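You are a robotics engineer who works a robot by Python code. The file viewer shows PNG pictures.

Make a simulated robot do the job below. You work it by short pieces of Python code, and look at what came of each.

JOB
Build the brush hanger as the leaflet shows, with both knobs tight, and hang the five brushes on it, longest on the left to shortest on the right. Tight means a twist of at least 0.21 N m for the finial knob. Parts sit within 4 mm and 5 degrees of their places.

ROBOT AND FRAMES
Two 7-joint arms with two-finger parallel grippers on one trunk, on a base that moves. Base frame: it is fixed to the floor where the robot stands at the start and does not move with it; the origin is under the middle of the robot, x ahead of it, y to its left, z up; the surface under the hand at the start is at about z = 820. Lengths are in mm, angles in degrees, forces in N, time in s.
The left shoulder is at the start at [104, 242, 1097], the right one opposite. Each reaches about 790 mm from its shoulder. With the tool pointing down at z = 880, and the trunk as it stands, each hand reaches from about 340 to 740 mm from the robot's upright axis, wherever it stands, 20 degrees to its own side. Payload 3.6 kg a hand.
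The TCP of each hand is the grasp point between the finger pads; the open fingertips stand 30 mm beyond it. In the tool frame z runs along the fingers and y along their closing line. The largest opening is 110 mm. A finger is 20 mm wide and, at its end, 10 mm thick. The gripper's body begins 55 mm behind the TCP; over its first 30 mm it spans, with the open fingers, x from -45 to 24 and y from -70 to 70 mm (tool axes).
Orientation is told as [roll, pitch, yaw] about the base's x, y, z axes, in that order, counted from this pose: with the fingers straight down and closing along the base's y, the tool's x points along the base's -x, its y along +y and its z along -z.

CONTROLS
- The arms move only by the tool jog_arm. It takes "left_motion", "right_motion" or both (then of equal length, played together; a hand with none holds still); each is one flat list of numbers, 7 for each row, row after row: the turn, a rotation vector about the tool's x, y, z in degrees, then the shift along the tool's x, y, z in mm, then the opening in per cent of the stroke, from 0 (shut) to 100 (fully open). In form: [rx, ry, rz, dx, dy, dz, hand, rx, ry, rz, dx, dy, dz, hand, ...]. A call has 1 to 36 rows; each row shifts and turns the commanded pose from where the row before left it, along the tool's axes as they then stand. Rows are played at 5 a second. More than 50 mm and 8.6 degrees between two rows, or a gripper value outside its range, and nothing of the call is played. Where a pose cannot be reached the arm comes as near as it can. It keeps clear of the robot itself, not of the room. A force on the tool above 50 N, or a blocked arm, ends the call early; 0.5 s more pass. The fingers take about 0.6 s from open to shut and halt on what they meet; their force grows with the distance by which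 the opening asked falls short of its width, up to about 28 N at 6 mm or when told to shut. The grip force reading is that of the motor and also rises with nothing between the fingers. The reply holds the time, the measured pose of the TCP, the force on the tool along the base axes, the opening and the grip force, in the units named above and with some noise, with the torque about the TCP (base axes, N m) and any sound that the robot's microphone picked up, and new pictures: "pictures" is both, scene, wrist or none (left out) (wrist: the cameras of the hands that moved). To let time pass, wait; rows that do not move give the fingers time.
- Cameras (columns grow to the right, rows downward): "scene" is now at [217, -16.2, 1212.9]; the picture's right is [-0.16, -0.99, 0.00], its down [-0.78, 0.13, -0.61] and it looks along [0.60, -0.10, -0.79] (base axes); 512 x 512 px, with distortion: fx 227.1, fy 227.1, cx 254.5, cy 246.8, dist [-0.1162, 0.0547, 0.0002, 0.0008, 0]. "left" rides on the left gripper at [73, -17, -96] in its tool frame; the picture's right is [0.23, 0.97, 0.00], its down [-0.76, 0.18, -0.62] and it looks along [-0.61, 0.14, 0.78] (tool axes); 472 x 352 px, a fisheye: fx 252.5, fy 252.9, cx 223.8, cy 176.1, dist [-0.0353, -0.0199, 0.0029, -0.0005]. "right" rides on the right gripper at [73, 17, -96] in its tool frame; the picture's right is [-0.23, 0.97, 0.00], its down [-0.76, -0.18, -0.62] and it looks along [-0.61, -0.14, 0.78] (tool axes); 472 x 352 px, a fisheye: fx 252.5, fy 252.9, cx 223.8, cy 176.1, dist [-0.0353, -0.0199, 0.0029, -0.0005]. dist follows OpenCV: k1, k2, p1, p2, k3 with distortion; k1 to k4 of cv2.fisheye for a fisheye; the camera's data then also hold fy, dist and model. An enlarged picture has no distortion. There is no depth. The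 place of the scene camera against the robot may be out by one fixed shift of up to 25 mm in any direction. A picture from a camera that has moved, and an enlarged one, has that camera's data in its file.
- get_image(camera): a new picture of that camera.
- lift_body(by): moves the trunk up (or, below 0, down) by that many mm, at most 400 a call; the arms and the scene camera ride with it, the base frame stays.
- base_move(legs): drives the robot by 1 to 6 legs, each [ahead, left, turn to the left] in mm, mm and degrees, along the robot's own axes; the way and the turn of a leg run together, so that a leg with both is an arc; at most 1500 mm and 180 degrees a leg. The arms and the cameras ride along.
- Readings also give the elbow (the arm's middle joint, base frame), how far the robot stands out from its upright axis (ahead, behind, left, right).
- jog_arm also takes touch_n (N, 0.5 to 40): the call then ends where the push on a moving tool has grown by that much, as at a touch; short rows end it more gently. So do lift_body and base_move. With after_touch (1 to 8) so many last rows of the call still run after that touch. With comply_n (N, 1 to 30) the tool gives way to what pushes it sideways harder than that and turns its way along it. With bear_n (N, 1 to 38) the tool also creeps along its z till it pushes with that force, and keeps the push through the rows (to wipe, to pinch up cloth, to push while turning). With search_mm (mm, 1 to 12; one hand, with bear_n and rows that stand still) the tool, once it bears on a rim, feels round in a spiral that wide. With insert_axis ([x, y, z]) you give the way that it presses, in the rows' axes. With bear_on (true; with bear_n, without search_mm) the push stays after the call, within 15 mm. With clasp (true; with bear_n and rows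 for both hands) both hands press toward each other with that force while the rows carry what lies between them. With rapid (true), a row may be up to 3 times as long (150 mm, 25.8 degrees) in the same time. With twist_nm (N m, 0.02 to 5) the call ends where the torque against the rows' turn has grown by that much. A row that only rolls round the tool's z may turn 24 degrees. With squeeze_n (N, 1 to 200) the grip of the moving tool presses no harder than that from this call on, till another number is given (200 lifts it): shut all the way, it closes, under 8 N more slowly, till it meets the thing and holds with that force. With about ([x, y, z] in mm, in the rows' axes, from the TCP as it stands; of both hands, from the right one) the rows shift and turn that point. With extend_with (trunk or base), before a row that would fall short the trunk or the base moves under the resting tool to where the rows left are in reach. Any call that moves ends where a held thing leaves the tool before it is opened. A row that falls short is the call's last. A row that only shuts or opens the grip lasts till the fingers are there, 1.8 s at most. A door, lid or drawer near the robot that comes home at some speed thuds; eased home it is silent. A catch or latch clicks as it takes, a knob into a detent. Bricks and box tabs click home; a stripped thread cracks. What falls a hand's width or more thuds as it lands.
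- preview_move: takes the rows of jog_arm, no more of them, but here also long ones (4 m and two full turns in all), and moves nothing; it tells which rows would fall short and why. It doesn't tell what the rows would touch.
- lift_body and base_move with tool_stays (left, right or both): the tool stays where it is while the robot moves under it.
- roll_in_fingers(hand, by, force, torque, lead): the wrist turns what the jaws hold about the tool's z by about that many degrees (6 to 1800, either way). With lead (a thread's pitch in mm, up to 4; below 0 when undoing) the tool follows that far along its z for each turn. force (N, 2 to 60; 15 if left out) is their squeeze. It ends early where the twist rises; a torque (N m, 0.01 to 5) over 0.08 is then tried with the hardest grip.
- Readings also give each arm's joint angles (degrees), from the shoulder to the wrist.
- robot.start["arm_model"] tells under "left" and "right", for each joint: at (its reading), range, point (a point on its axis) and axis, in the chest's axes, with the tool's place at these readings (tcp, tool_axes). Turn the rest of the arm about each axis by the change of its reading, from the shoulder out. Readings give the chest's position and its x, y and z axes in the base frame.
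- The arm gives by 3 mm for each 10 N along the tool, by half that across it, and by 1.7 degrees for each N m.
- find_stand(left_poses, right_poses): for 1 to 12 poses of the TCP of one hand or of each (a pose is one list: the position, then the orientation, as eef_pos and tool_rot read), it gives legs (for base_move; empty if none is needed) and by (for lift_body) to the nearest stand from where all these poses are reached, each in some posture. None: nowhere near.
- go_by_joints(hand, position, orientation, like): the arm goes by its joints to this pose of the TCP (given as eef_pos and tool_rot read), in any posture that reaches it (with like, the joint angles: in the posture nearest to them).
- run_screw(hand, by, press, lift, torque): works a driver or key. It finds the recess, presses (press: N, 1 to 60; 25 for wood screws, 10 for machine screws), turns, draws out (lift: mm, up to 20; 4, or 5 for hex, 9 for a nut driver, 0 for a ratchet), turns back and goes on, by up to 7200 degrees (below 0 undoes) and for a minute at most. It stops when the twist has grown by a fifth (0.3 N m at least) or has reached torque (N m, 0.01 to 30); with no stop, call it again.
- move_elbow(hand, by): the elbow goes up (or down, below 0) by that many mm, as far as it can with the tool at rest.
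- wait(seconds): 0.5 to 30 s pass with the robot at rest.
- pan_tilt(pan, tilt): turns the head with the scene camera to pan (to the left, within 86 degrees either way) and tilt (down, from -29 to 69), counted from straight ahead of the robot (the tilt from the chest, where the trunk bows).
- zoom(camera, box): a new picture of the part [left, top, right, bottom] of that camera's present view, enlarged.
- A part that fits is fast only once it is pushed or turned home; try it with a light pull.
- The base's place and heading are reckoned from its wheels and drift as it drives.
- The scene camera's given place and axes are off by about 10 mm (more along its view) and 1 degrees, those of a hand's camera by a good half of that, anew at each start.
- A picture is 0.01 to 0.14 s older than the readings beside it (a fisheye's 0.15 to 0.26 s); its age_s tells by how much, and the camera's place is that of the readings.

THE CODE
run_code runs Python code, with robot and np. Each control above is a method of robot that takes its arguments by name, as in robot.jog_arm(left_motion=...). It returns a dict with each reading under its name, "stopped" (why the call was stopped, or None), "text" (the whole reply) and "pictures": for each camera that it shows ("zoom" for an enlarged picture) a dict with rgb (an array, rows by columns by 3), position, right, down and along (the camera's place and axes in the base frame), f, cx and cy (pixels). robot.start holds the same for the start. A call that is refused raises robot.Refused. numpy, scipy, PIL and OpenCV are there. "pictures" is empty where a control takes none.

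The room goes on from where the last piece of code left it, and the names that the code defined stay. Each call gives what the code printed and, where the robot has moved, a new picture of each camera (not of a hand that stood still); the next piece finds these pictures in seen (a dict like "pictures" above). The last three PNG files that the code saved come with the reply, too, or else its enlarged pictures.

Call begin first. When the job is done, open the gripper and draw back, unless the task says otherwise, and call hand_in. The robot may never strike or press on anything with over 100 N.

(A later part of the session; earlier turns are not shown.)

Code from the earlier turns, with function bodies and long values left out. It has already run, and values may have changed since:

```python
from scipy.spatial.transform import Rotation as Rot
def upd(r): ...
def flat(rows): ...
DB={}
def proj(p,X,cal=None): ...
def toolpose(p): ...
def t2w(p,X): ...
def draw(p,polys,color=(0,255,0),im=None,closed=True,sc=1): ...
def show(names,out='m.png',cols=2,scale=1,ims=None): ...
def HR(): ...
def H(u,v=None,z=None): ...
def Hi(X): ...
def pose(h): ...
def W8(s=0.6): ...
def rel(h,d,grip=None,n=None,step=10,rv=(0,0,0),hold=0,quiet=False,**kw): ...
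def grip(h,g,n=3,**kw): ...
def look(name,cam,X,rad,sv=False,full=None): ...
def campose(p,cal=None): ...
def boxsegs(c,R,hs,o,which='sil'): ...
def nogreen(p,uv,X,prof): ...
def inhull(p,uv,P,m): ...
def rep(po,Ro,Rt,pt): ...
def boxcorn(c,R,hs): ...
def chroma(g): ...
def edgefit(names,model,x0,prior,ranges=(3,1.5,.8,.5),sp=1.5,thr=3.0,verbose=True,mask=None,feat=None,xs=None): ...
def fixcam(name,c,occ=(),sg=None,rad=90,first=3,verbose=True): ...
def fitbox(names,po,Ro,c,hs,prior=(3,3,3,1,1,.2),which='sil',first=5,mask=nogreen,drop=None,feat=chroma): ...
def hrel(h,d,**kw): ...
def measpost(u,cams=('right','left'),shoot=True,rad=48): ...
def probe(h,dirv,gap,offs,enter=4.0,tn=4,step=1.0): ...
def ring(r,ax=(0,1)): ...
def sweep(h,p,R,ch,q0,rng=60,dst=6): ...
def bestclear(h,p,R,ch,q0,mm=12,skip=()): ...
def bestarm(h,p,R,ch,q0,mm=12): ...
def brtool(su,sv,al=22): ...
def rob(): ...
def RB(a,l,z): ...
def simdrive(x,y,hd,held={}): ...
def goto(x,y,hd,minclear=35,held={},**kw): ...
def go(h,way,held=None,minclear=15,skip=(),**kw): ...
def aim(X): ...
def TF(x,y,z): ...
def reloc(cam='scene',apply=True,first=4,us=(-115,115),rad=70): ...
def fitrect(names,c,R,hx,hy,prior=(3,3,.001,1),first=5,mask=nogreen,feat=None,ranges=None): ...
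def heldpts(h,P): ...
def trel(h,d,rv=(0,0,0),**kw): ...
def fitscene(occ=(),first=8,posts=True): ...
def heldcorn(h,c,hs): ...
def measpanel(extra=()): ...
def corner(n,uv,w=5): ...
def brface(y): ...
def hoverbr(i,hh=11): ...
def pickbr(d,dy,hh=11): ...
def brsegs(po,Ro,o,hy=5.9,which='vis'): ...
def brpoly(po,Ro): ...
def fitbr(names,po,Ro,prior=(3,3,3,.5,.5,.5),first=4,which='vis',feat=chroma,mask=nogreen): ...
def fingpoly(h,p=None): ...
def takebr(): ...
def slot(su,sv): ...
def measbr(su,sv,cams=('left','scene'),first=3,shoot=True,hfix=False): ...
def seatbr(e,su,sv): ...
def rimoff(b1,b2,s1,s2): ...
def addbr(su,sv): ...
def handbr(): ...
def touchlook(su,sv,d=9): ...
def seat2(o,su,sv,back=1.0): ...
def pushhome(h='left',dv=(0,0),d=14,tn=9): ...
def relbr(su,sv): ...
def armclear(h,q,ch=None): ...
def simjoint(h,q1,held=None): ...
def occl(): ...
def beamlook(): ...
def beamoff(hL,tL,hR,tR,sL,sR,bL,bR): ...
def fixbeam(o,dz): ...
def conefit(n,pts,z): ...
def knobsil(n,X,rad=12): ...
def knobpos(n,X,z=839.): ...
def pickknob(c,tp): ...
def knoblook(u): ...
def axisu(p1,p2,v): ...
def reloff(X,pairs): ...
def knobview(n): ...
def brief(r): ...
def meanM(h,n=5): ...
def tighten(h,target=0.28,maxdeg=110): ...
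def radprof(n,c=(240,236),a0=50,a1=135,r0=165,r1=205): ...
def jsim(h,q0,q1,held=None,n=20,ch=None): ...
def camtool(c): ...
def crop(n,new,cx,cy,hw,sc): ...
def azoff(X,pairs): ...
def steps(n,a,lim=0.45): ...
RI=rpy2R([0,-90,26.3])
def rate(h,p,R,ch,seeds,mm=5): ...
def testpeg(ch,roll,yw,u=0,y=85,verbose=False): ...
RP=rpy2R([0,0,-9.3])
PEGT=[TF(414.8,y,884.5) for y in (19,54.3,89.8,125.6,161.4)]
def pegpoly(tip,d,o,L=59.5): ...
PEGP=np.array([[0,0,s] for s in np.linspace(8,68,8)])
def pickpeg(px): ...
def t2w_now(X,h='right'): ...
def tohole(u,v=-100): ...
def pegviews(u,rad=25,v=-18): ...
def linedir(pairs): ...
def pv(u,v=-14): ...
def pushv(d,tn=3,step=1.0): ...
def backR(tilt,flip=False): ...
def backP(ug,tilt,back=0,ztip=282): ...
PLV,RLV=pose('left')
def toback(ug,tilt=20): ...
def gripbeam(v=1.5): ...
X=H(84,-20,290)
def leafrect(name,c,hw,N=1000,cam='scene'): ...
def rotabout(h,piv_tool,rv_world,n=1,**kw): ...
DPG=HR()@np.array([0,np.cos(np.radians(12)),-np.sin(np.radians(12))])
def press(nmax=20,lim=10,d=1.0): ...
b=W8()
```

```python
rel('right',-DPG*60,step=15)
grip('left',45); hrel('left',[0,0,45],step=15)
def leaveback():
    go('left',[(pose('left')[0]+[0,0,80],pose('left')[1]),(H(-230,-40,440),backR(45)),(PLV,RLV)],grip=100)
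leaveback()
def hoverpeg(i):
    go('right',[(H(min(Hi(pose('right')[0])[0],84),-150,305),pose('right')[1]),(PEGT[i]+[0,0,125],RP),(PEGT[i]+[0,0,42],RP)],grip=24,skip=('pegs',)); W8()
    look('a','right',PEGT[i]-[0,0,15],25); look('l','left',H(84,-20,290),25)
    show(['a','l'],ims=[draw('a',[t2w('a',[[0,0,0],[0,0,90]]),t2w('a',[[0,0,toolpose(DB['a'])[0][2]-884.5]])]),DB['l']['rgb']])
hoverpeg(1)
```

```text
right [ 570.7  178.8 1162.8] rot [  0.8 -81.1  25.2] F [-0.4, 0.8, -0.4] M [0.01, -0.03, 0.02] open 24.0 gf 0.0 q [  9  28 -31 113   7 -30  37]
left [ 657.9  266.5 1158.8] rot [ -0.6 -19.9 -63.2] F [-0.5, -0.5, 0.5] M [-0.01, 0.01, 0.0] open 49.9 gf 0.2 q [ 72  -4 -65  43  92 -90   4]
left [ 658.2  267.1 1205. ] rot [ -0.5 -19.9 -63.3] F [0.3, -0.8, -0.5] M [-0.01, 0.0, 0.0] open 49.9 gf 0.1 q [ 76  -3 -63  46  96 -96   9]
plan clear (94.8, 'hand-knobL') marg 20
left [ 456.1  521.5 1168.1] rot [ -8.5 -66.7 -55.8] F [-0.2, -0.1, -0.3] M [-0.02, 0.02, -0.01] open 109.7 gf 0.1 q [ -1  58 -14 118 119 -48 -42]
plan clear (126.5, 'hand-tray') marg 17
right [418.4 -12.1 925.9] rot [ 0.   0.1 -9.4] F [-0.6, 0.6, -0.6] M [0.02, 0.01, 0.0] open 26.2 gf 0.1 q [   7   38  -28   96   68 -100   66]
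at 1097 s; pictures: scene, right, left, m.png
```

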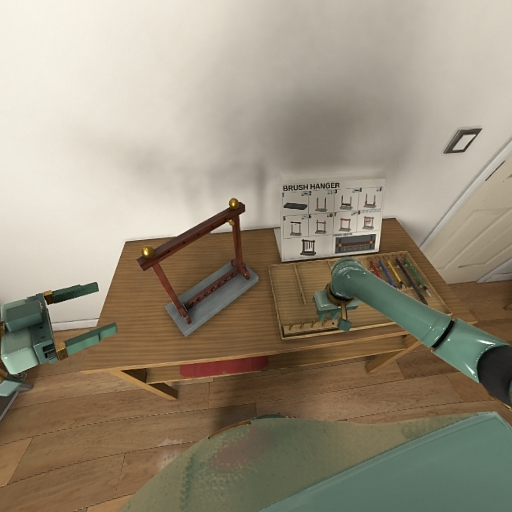

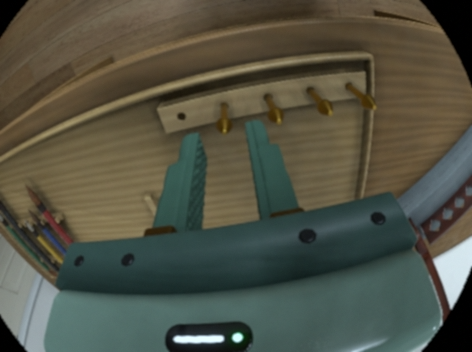

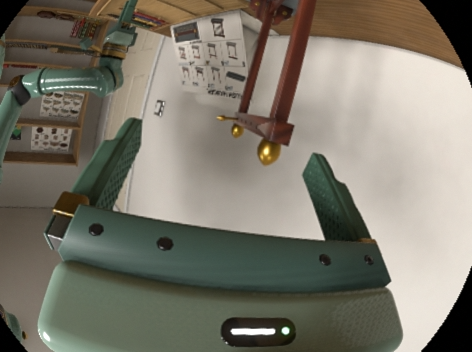

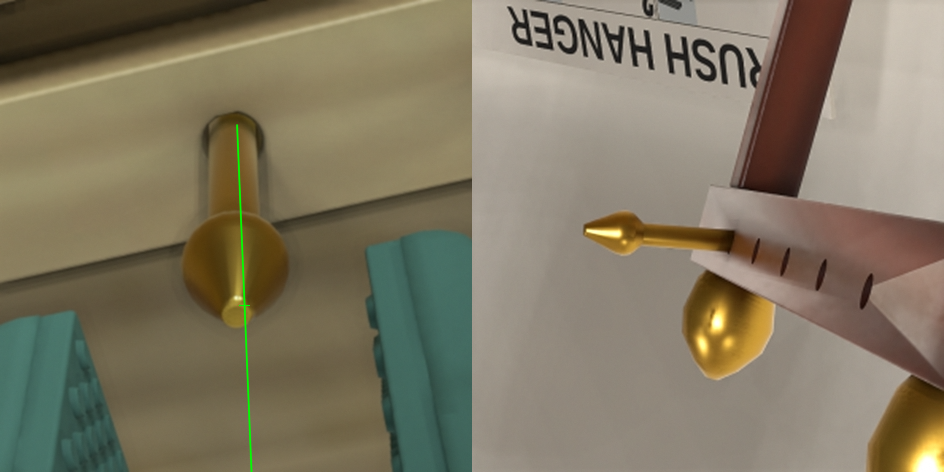

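```python
RI12=Rot.from_rotvec(-HR()[:,0]*np.radians(12)).as_matrix()@RI
def tohole(u,gap=9):
    p0=pose('right')[0]; hole=H(u-0.8,-12,291.2)
    go('right',[(np.array([p0[0],p0[1],1010]),RP),(hole-DPG*(68+70),RI12),(hole-DPG*(68+gap),RI12)],held=PEGP,minclear=5)
    pv(u)
def pv(u,v=-16):
    W8(); X=H(u,v,291)
    look('r','right',X,15); look('l','left',X,13)
    crop('l','l',*proj(DB['l'],X)[0],100,2.36)
    show(['r','l'],scale=1)
pickpeg((235,315))
tohole(42)
```

```text
corr [ 0.82 -0.82  0.  ]
right [418.  -13.4 891.8] rot [ 0.   0.  -9.4] F [0.0, -0.1, 0.4] M [0.0, -0.04, 0.02] open 10.4 gf 28.0 q [  7  36 -29  89  63 -94  61]
right [418.2 -15.  915.8] rot [ 0.   0.  -9.4] F [-0.2, -0.6, -0.2] M [0.0, 0.0, 0.01] open 10.4 gf 28.2 q [  7  38 -28  94  66 -98  64]
plan clear (9.8, 'held-beam') marg 14
right [ 576.6  230.2 1155.9] rot [  0.9 -78.   25.5] F [0.5, -0.1, -0.8] M [-0.03, 0.02, -0.01] open 10.4 gf 28.2 q [ 14  22 -37 111   4 -38  42]
at 1110 s; pictures: scene, right, m.png
```

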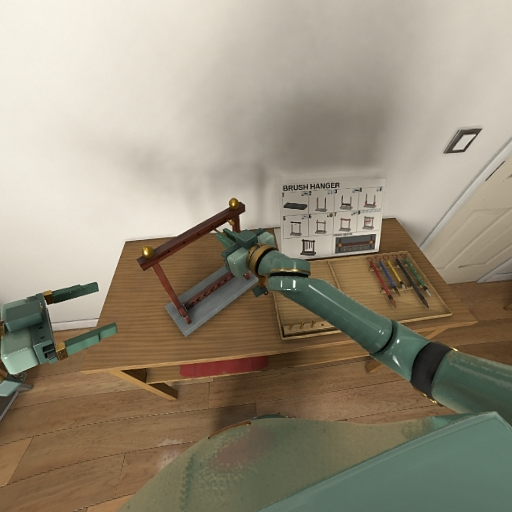

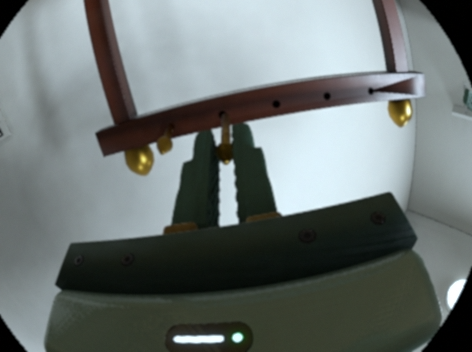

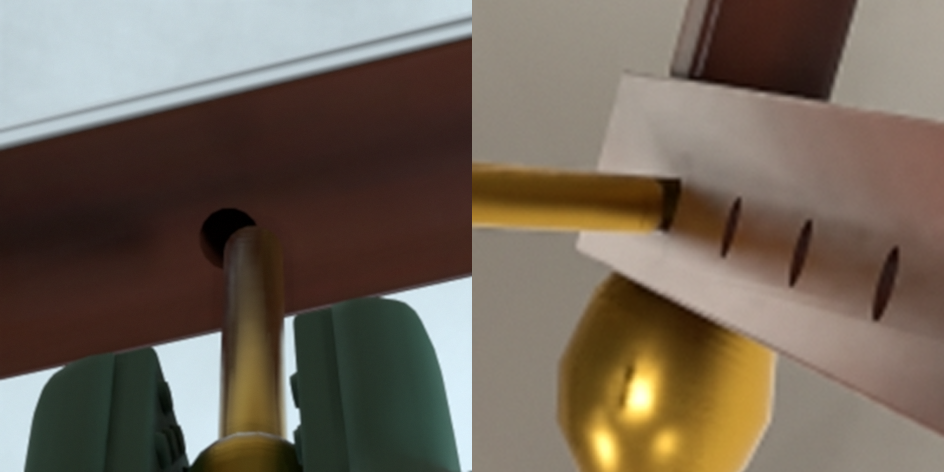

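```python
def align(u,hr,er,br,hl,el,bl,gap=2.0,fixdir=True):
    x=reloff(H(u,-15,291),[(hr,er),(hl,el)]); d=linedir([(er,br),(el,bl)])
    rv=np.degrees(np.cross(d,DPG)) if fixdir else np.zeros(3); print('rv',rv@HR())
    p,R=pose('right'); c=p+R@np.array([0,0,68.]); dR=Rot.from_rotvec(np.radians(rv)).as_matrix()
    rel('right',(c+dR@(p-c))-p+x-DPG*gap,rv=rv,n=3,touch_n=2.5,quiet=True); pv(u)
align(42,(228,237),(251,252),(253,430),(731,227),(655,203),(475,195))
```

```text
offset uvz [2.82 9.06 0.08] res [0.25, 0.25]
dir: u -1.1 deg, z -12.4 deg res [ 0. -0.]
rv [ 0.48 -0.22 -1.04]
at 1112 s; pictures: scene, right, m.png
```

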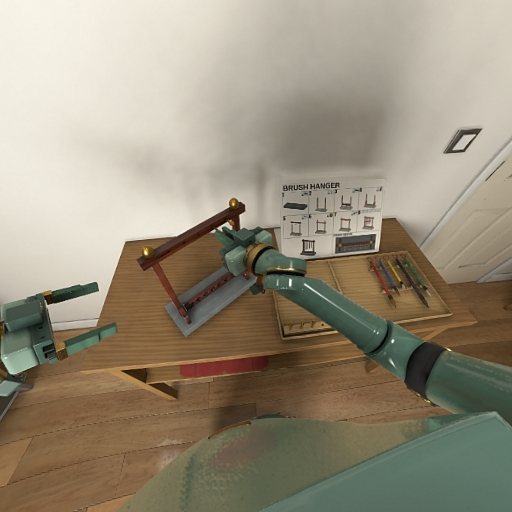

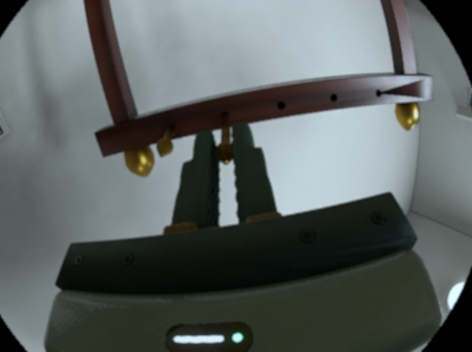

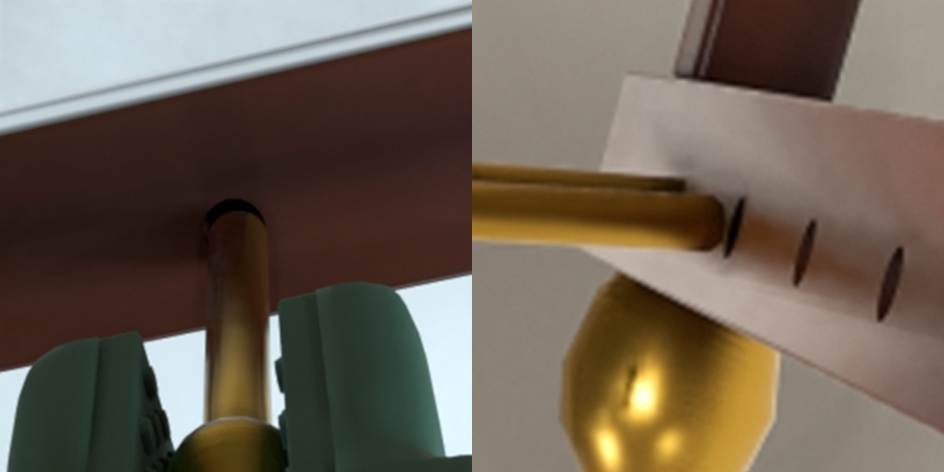

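```python
def slide(u,du=0,dz=0,d=27,tn=3):
    if du or dz: hrel('right',[du,0,dz],n=1,quiet=True)
    a=pose('right')[0]; r=rel('right',DPG*d,step=1.0,touch_n=tn,hold=1,quiet=True); b=W8()
    print('went',round((pose('right')[0]-a)@DPG,1),'stop' if r['stopped'] else 'free','F',(np.array(b['right_mean force'])@HR()).round(1),'TCP',Hi(pose('right')[0]).round(1))
    X=H(u,-28,293); look('r','right',X,25); look('l','left',X,25); show(['r','l'])
slide(42,0.2,0.3)
```

```text
went 21.4 stop F [ 0.2 -1.4  0.5] TCP [ 42.  -59.  300.2]
at 1118 s; pictures: scene, right, m.png
```

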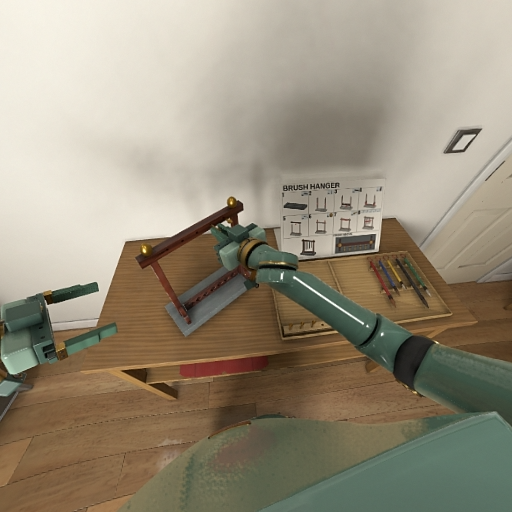

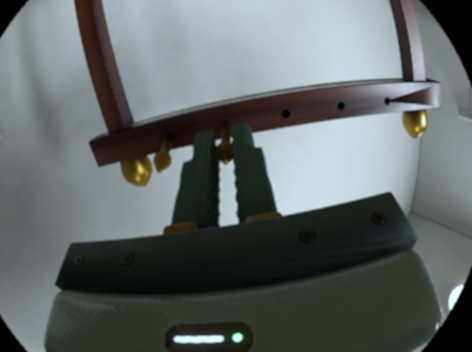

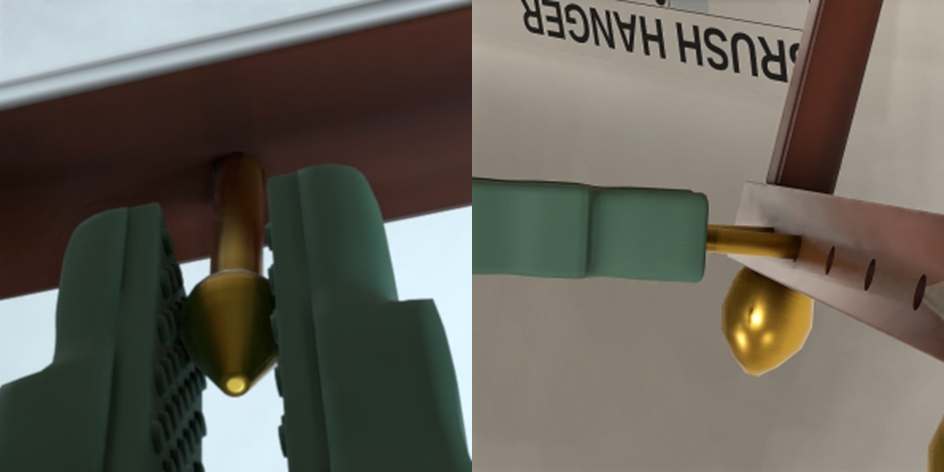

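```python
slide(42,0,0.9,d=7,tn=3)
```

```text
went 3.2 stop F [-0.3 -2.2  0.5] TCP [ 42.8 -55.7 301.3]
at 1121 s; pictures: scene, right, m.png
```

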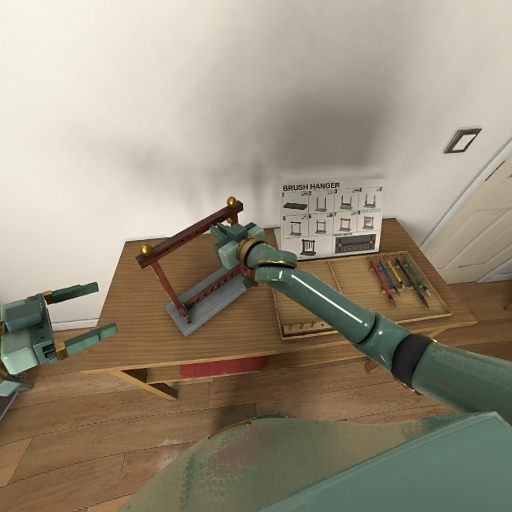

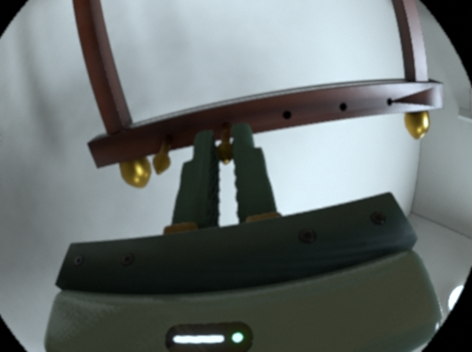

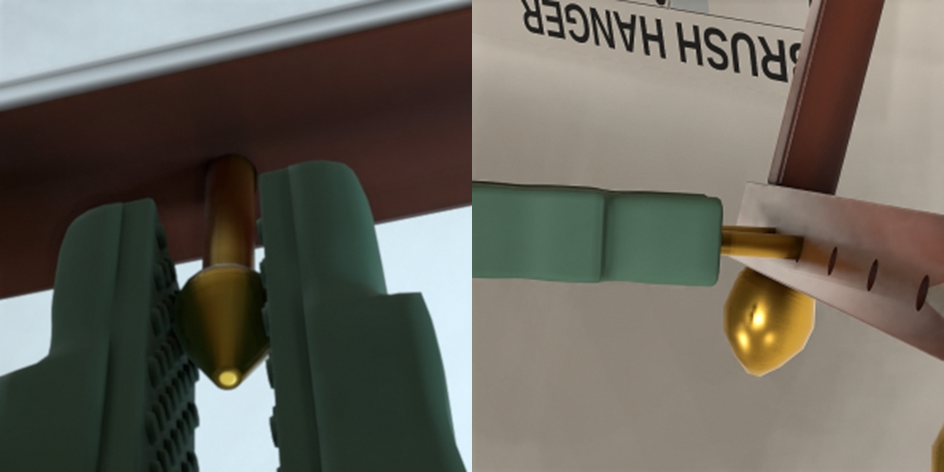

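```python
def letgo():
    rel('right',-DPG*0.8,n=1,quiet=True); grip('right',22); rel('right',-DPG*60,step=15,quiet=True)
letgo(); hoverpeg(2)
```

```text
right [ 605.3  241.9 1151.7] rot [ -0.9 -78.2  26.2] F [-0.2, 0.1, -0.5] M [0.0, 0.01, 0.03] open 24.2 gf 0.1 q [ 18  18 -38 104   3 -36  40]
plan clear (126.5, 'hand-tray') marg 16
right [424.6  21.2 929.3] rot [ 0.2 -0.3 -9.1] F [0.7, -0.8, -0.6] M [0.01, 0.03, -0.03] open 26.2 gf 0.0 q [   6   29  -23   97   63 -108   67]
at 1130 s; pictures: scene, right, m.png
```

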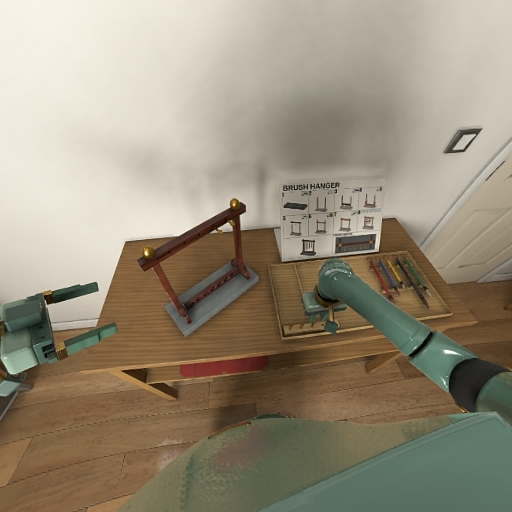

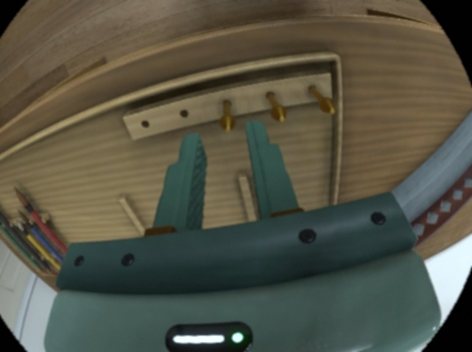

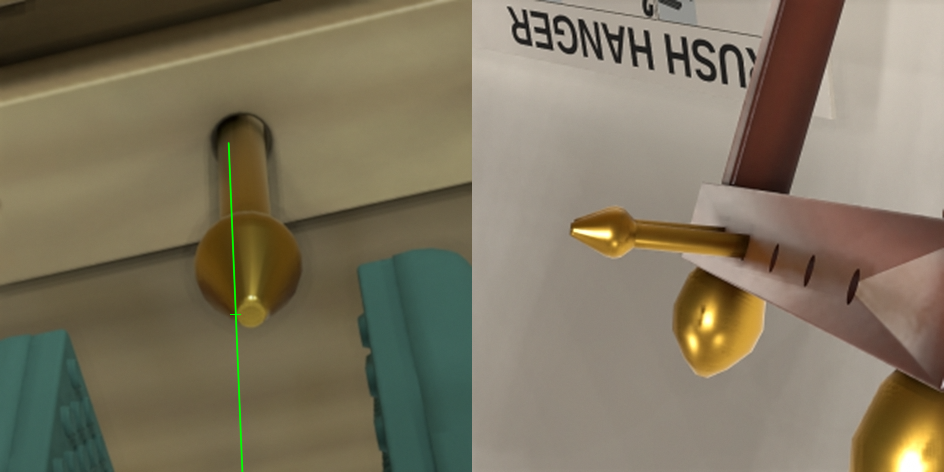

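```python
pickpeg((252,314))
tohole(0,gap=12)
```

```text
corr [0.76 2.09 0.  ]
right [425.3  22.5 891.7] rot [-0.3 -0.3 -9.2] F [-0.3, 0.9, -0.3] M [0.01, 0.01, 0.02] open 10.2 gf 28.0 q [   6   27  -25   89   57 -100   62]
right [425.3  22.1 914.9] rot [-0.3 -0.3 -9.2] F [1.4, 0.0, 0.0] M [0.01, 0.0, 0.02] open 10.2 gf 27.5 q [   6   28  -24   94   61 -106   66]
plan clear (12.7, 'held-beam') marg 14
right [ 557.   264.7 1160.2] rot [ -0.6 -78.1  26.7] F [-0.5, 0.4, -0.2] M [-0.03, 0.02, -0.01] open 10.2 gf 28.1 q [ 13  18 -41 113  -2 -43  45]
at 1143 s; pictures: scene, right, m.png
```

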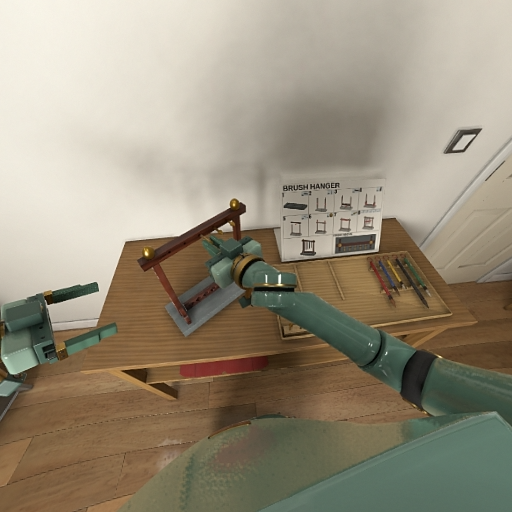

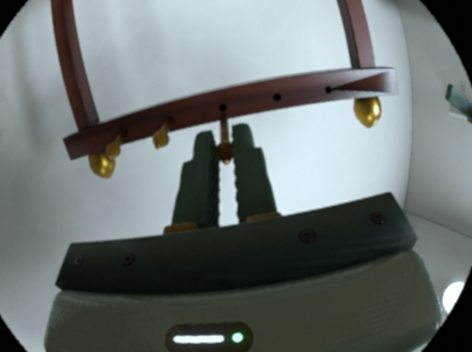

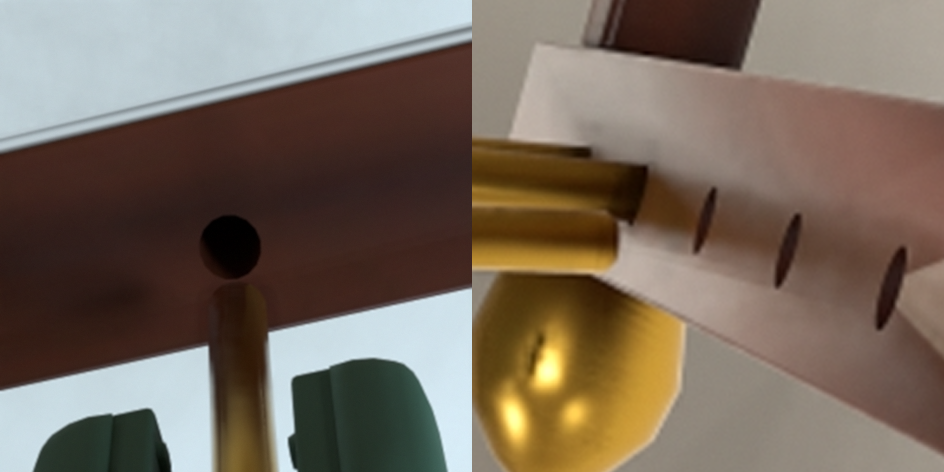

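```python
align(0,(230,247),(238,308),(246,468),(705,220),(610,241),(475,237.5))
```

```text
offset uvz [ 0.11  8.43 -4.54] res [0.29, 0.29]
dir: u 0.3 deg, z -13.2 deg res [0. 0.]
rv [1.36 0.06 0.29]
at 1145 s; pictures: scene, right, m.png
```

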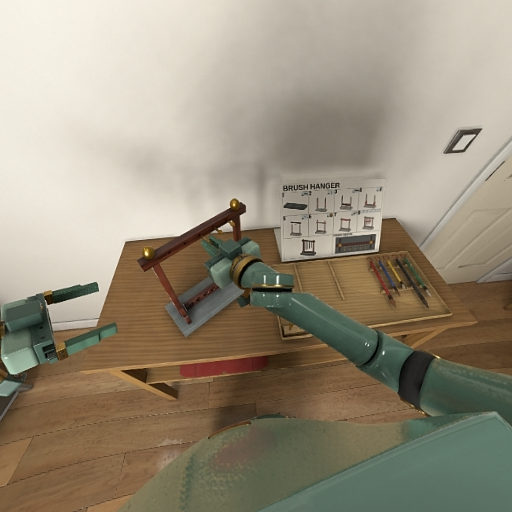

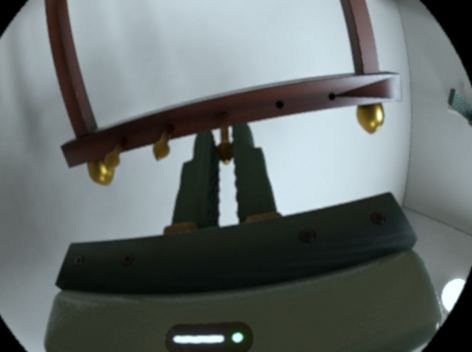

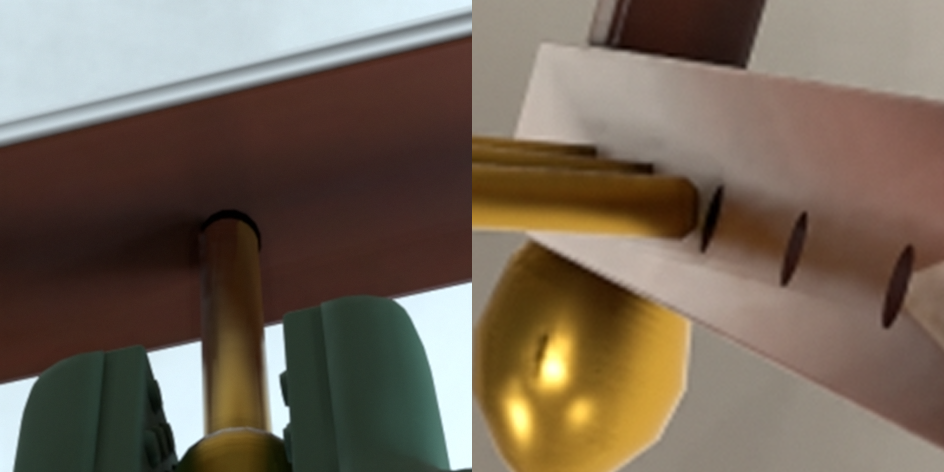

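```python
slide(0,0,1.0,d=14); slide(0,0,0.6,d=16)
```

```text
went 14.4 free F [-0.3 -1.2  0.9] TCP [  0.7 -69.6 301.3]
went 11.3 stop F [ 0.4 -1.8  1.1] TCP [ -0.4 -58.3 301. ]
at 1154 s; pictures: scene, right, m.png
```

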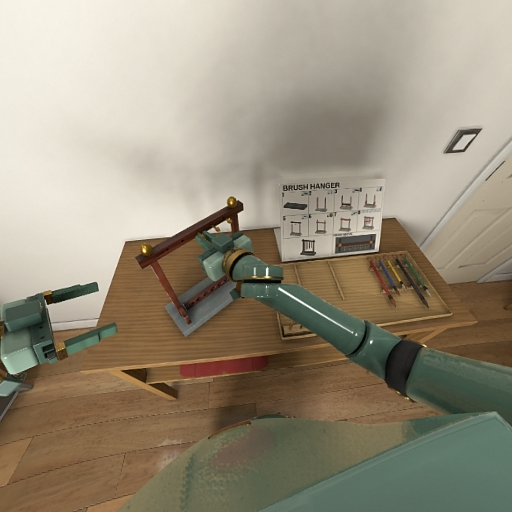

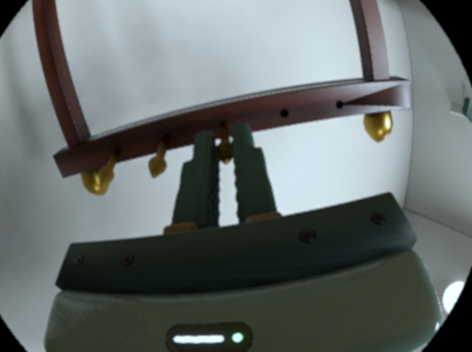

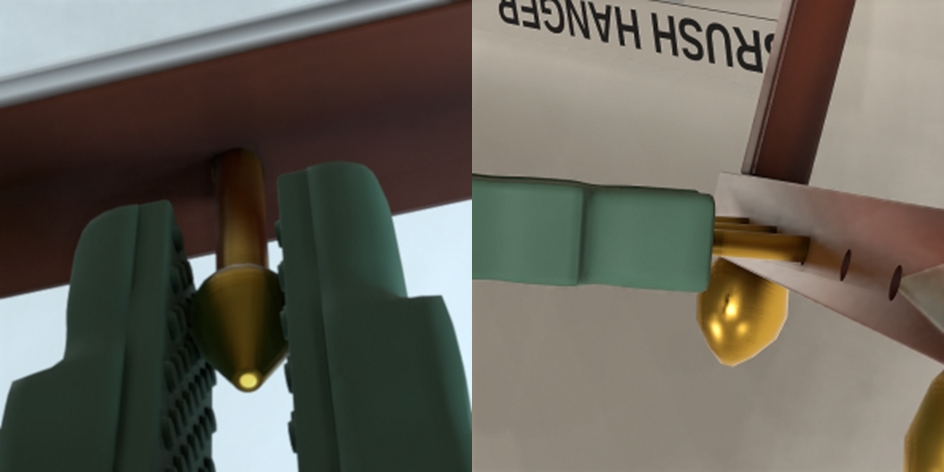

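```python
letgo(); hoverpeg(3)
```

```text
right [ 584.1  279.5 1151.7] rot [  0.2 -79.1  26.3] F [0.4, 0.1, 0.1] M [-0.01, 0.01, 0.0] open 24.3 gf 0.1 q [ 18  15 -42 104  -4 -38  46]
plan clear (126.5, 'hand-tray') marg 15
right [429.5  57.1 928.1] rot [-0.  -0.2 -9.2] F [-0.7, -0.4, -0.3] M [0.0, 0.0, -0.03] open 26.4 gf 0.0 q [   6   22  -21   96   59 -113   68]
at 1163 s; pictures: scene, right, m.png
```

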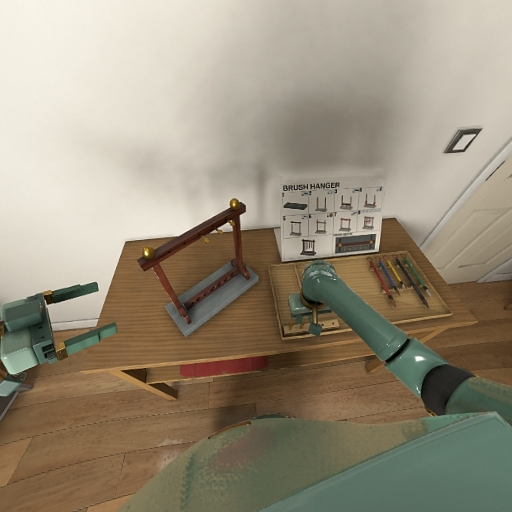

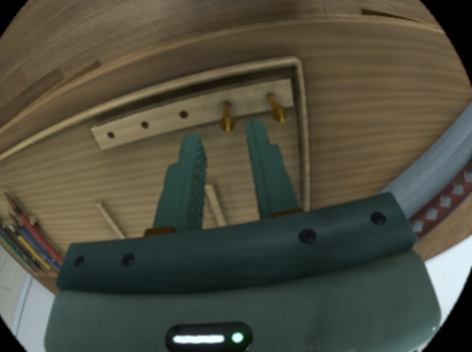

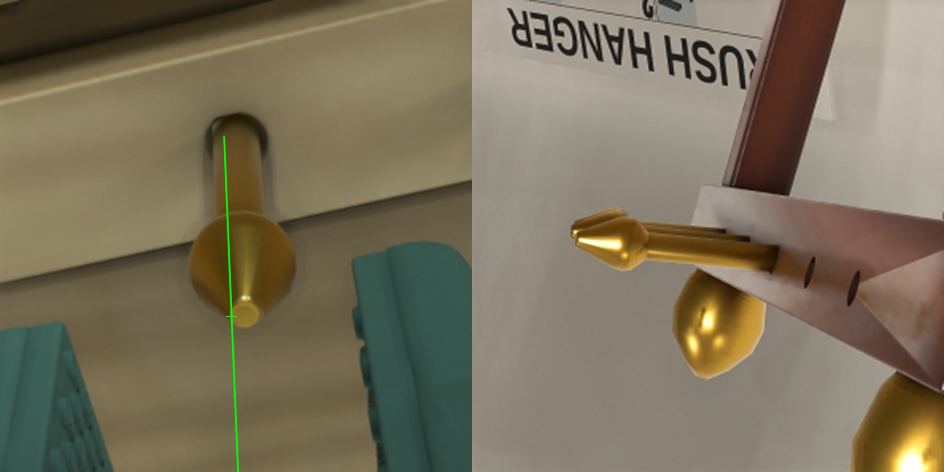

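```python
pickpeg((246,315))
tohole(-42,gap=12)
```

```text
corr [0.58 1.95 0.  ]
right [430.3  58.1 893.6] rot [-0.5 -0.1 -9.2] F [-0.3, -0.3, 0.9] M [-0.01, 0.0, 0.0] open 9.9 gf 28.0 q [   7   21  -24   89   54 -104   64]
right [431.   57.8 918. ] rot [-0.4 -0.2 -9.2] F [-0.4, -0.2, 0.3] M [-0.01, 0.01, 0.0] open 9.9 gf 28.0 q [   6   21  -22   94   57 -111   67]
plan clear (12.7, 'held-beam') marg 14
right [ 535.1  303.6 1160.3] rot [  0.1 -78.   26.3] F [0.2, 0.5, 0.0] M [0.0, 0.0, 0.02] open 9.9 gf 28.0 q [ 15  16 -48 113  -9 -49  54]
at 1176 s; pictures: scene, right, m.png
```

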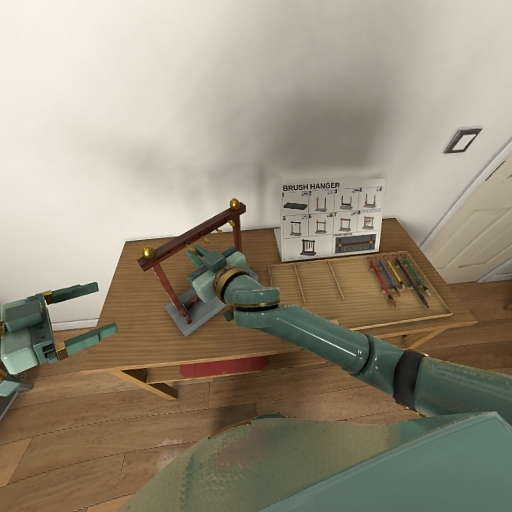

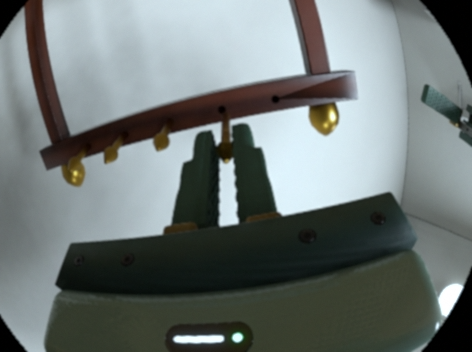

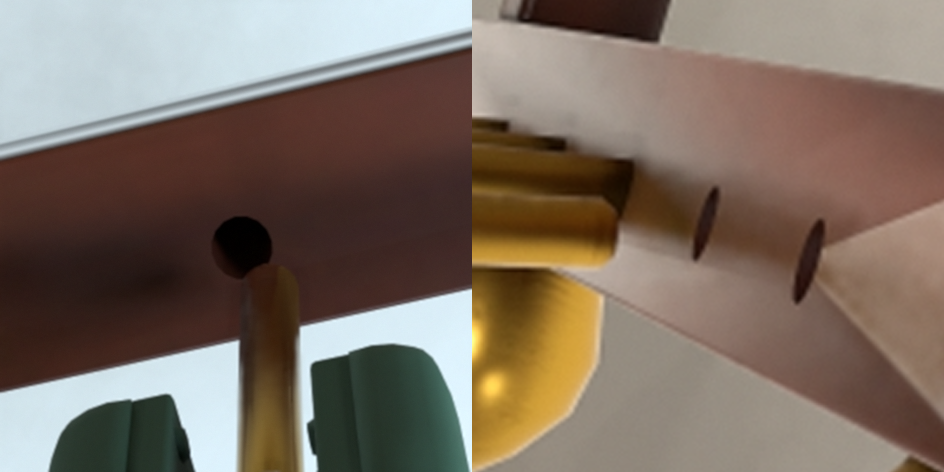

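```python
align(-42,(242,247),(270,291),(271,468),(706,224),(608,233),(475,229))
```

```text
offset uvz [ 2.62  8.67 -3.21] res [0.34, 0.34]
dir: u -1.4 deg, z -13.1 deg res [-0.  0.]
rv [ 1.19 -0.29 -1.38]
at 1178 s; pictures: scene, right, m.png
```

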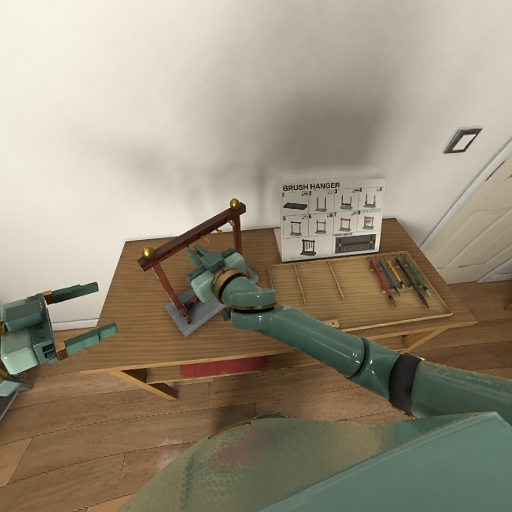

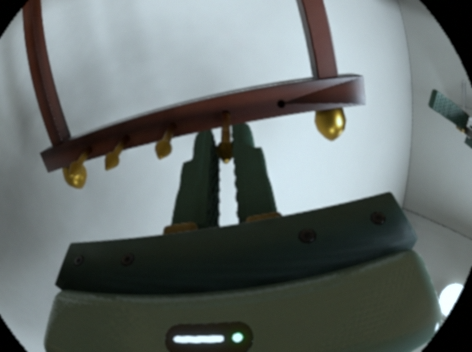

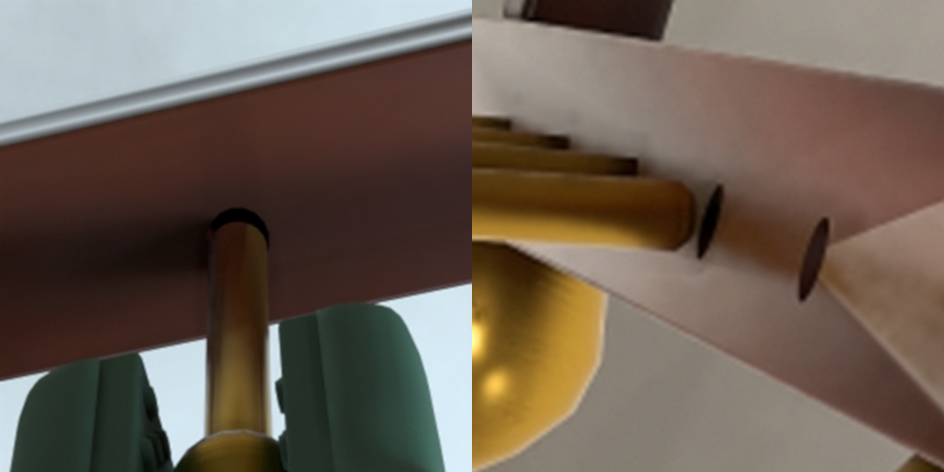

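```python
slide(-42,0,0.6,d=14); slide(-42,0,0.7,d=9); slide(-42,0,0.6,d=8)
```

```text
went 12.7 free F [-0.6 -1.4  0.9] TCP [-42.1 -71.5 302.8]
went 8.8 free F [-0.4 -0.1 -0.5] TCP [-41.1 -62.9 300.7]
went 6.4 free F [ 0.1 -1.   0.5] TCP [-41.8 -55.3 301.7]
at 1189 s; pictures: scene, right, m.png
```

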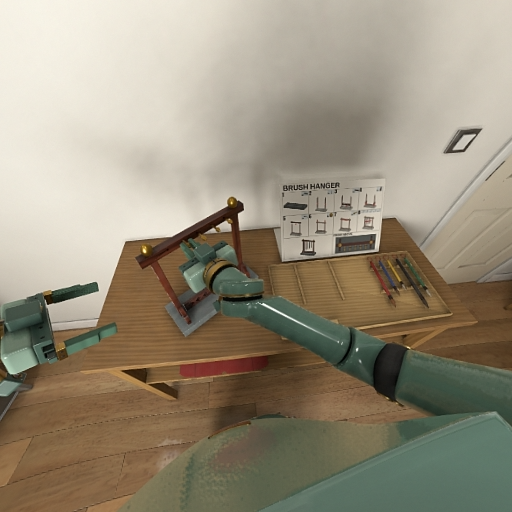

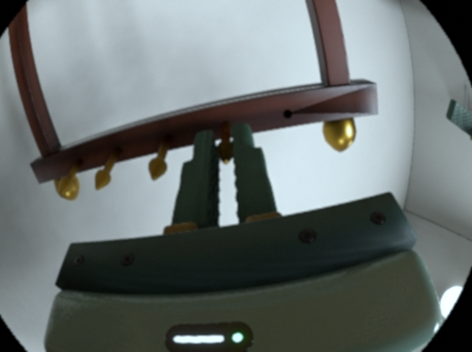

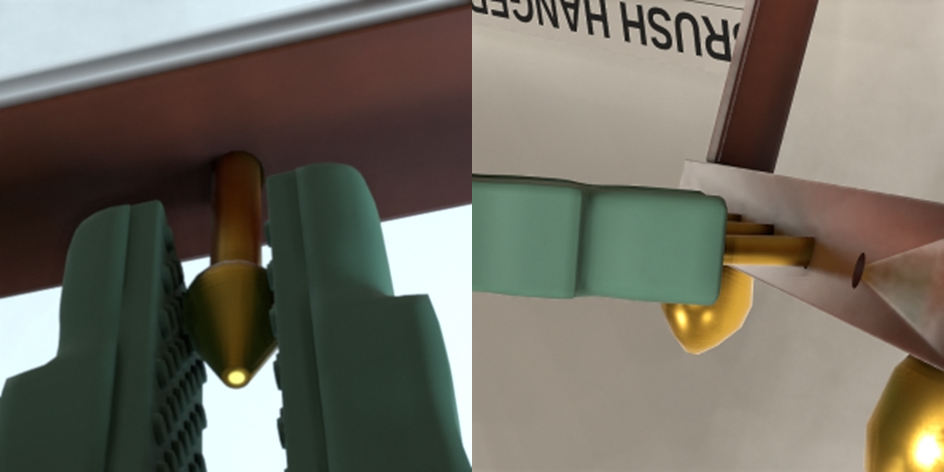

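```python
letgo(); hoverpeg(4)
```

```text
right [ 568.   317.7 1152. ] rot [ -0.7 -79.5  25.3] F [0.0, 0.1, -0.7] M [0.02, -0.02, 0.01] open 24.0 gf 0.0 q [ 18  11 -47 104 -14 -44  56]
plan clear (126.5, 'hand-tray') marg 16
right [434.7  93.4 928.1] rot [ 0.   0.  -9.3] F [0.3, -0.4, 0.2] M [0.02, 0.01, 0.0] open 26.5 gf 0.0 q [   6   12  -17   95   52 -118   67]
at 1198 s; pictures: scene, right, m.png
```

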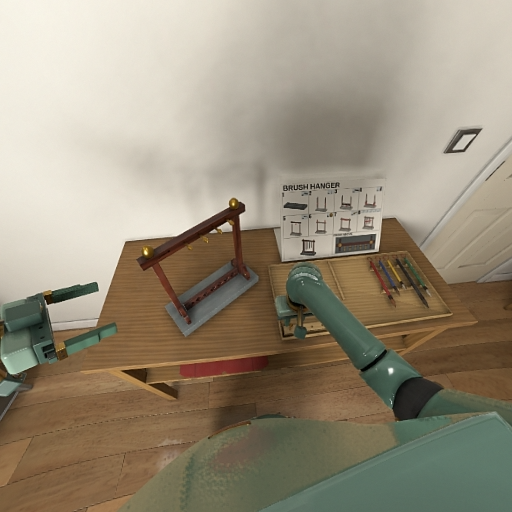

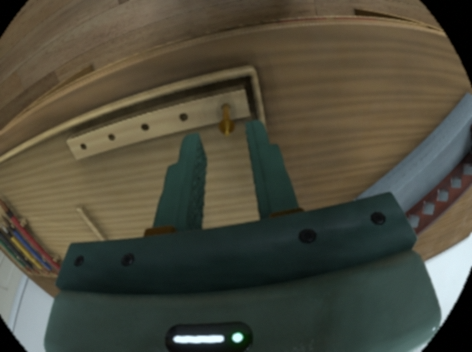

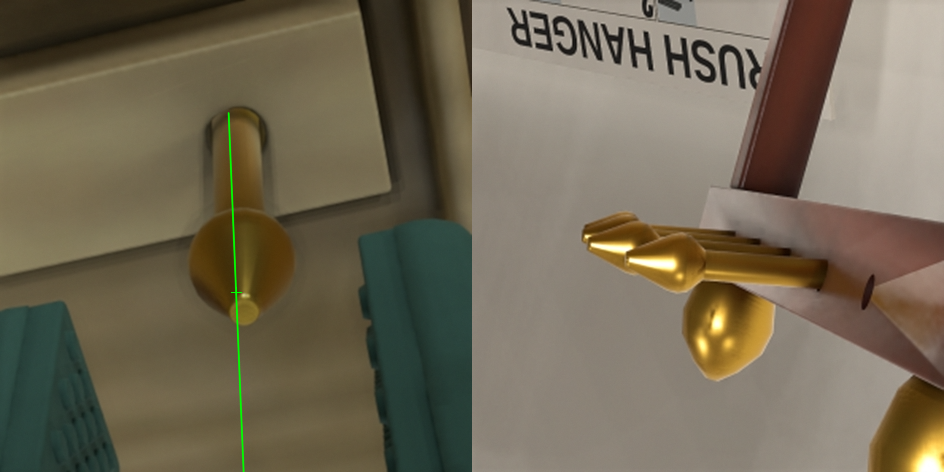

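```python
pickpeg((244,311))
tohole(-84,gap=12)
```

```text
corr [2.48 0.46 0.  ]
right [437.8  94.5 892.7] rot [-0.  -0.1 -9.3] F [0.1, -0.3, -0.3] M [0.0, -0.03, 0.0] open 10.1 gf 28.0 q [   7   12  -20   87   47 -107   62]
right [436.4  94.6 915.7] rot [ 0.  -0.2 -9. ] F [-1.1, 0.6, 0.4] M [0.01, 0.01, -0.02] open 10.1 gf 28.0 q [   6   12  -19   92   51 -114   66]
plan clear (12.7, 'held-beam') marg 15
right [ 517.2  342.  1160.2] rot [ -0.9 -77.7  27.5] F [1.0, 0.3, 0.1] M [-0.02, -0.03, -0.01] open 10.1 gf 27.5 q [ 17  12 -55 112 -14 -54  61]
at 1211 s; pictures: scene, right, m.png
```

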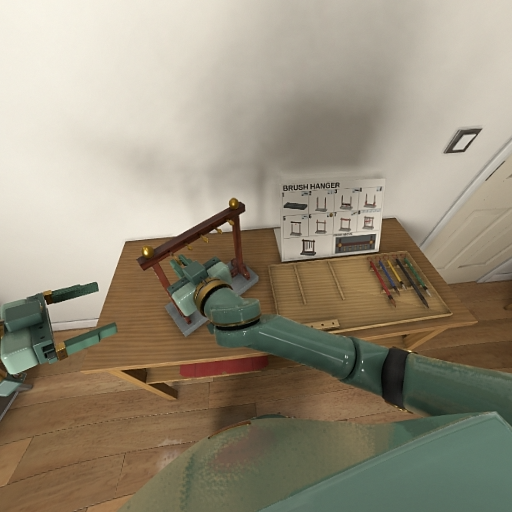

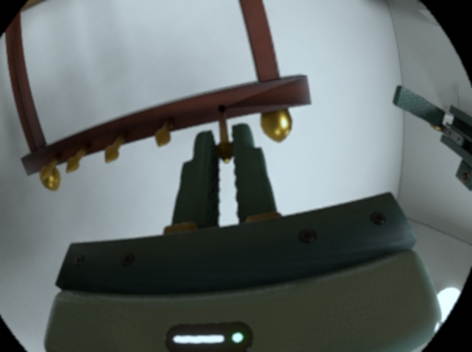

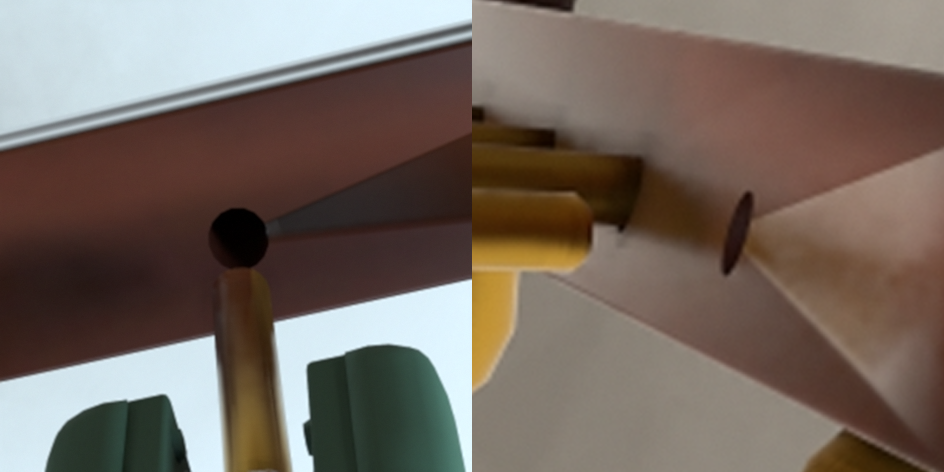

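```python
align(-84,(239,238),(243,294),(259,468),(738,233),(581,232),(475,228))
```

```text
offset uvz [ 0.04 11.93 -3.36] res [0.32, 0.32]
dir: u 1.4 deg, z -12.5 deg res [-0.  0.]
rv [0.56 0.29 1.36]
at 1213 s; pictures: scene, right, m.png
```

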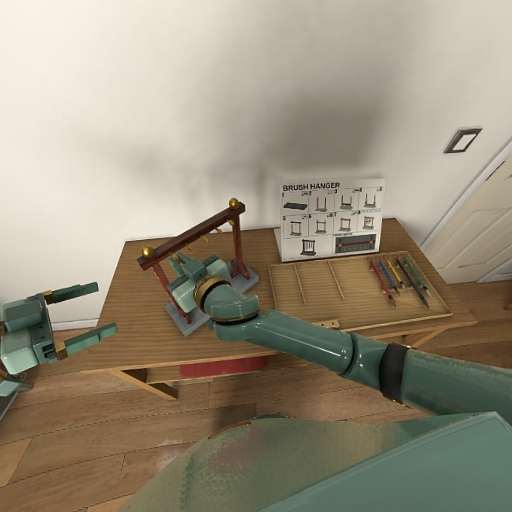

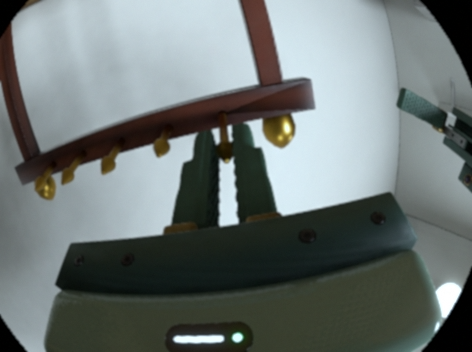

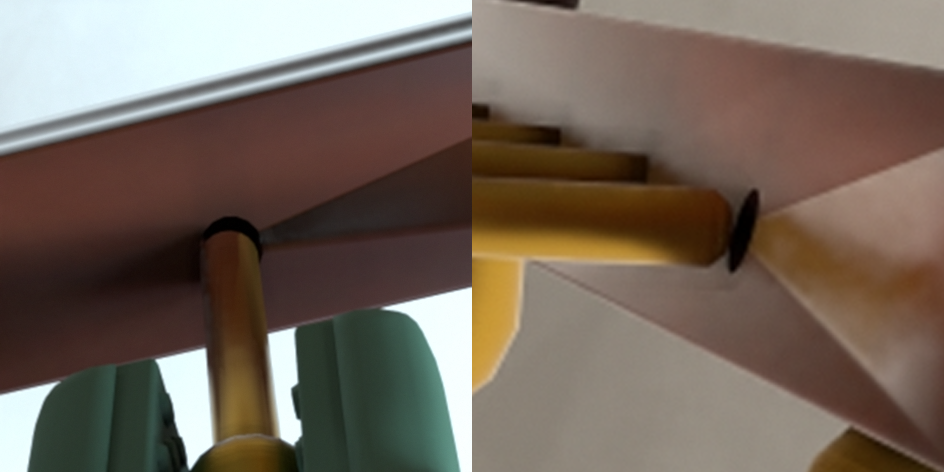

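```python
slide(-84,0,0.3,d=13); slide(-84,0,0.6,d=8); slide(-84,0,0.6,d=7)
letgo(); W8(); look('l','left',H(0,-30,293),35); look('s','scene',H(0,-30,293),110); show(['l','s'])
```

```text
went 14.6 free F [ 0.1  0.1 -0.6] TCP [-83.3 -66.9 302.7]
went 9.0 free F [-0.1 -0.5 -0.2] TCP [-83.2 -59.7 299.2]
went 5.2 free F [ 0.2 -1.3  1. ] TCP [-83.9 -53.7 301.9]
right [ 551.4  356.8 1152. ] rot [  1.2 -78.7  26.5] F [0.3, -0.5, -0.4] M [-0.02, 0.0, 0.01] open 24.3 gf 0.1 q [ 22  10 -55 103 -15 -48  63]
at 1226 s; pictures: scene, right, m.png
```

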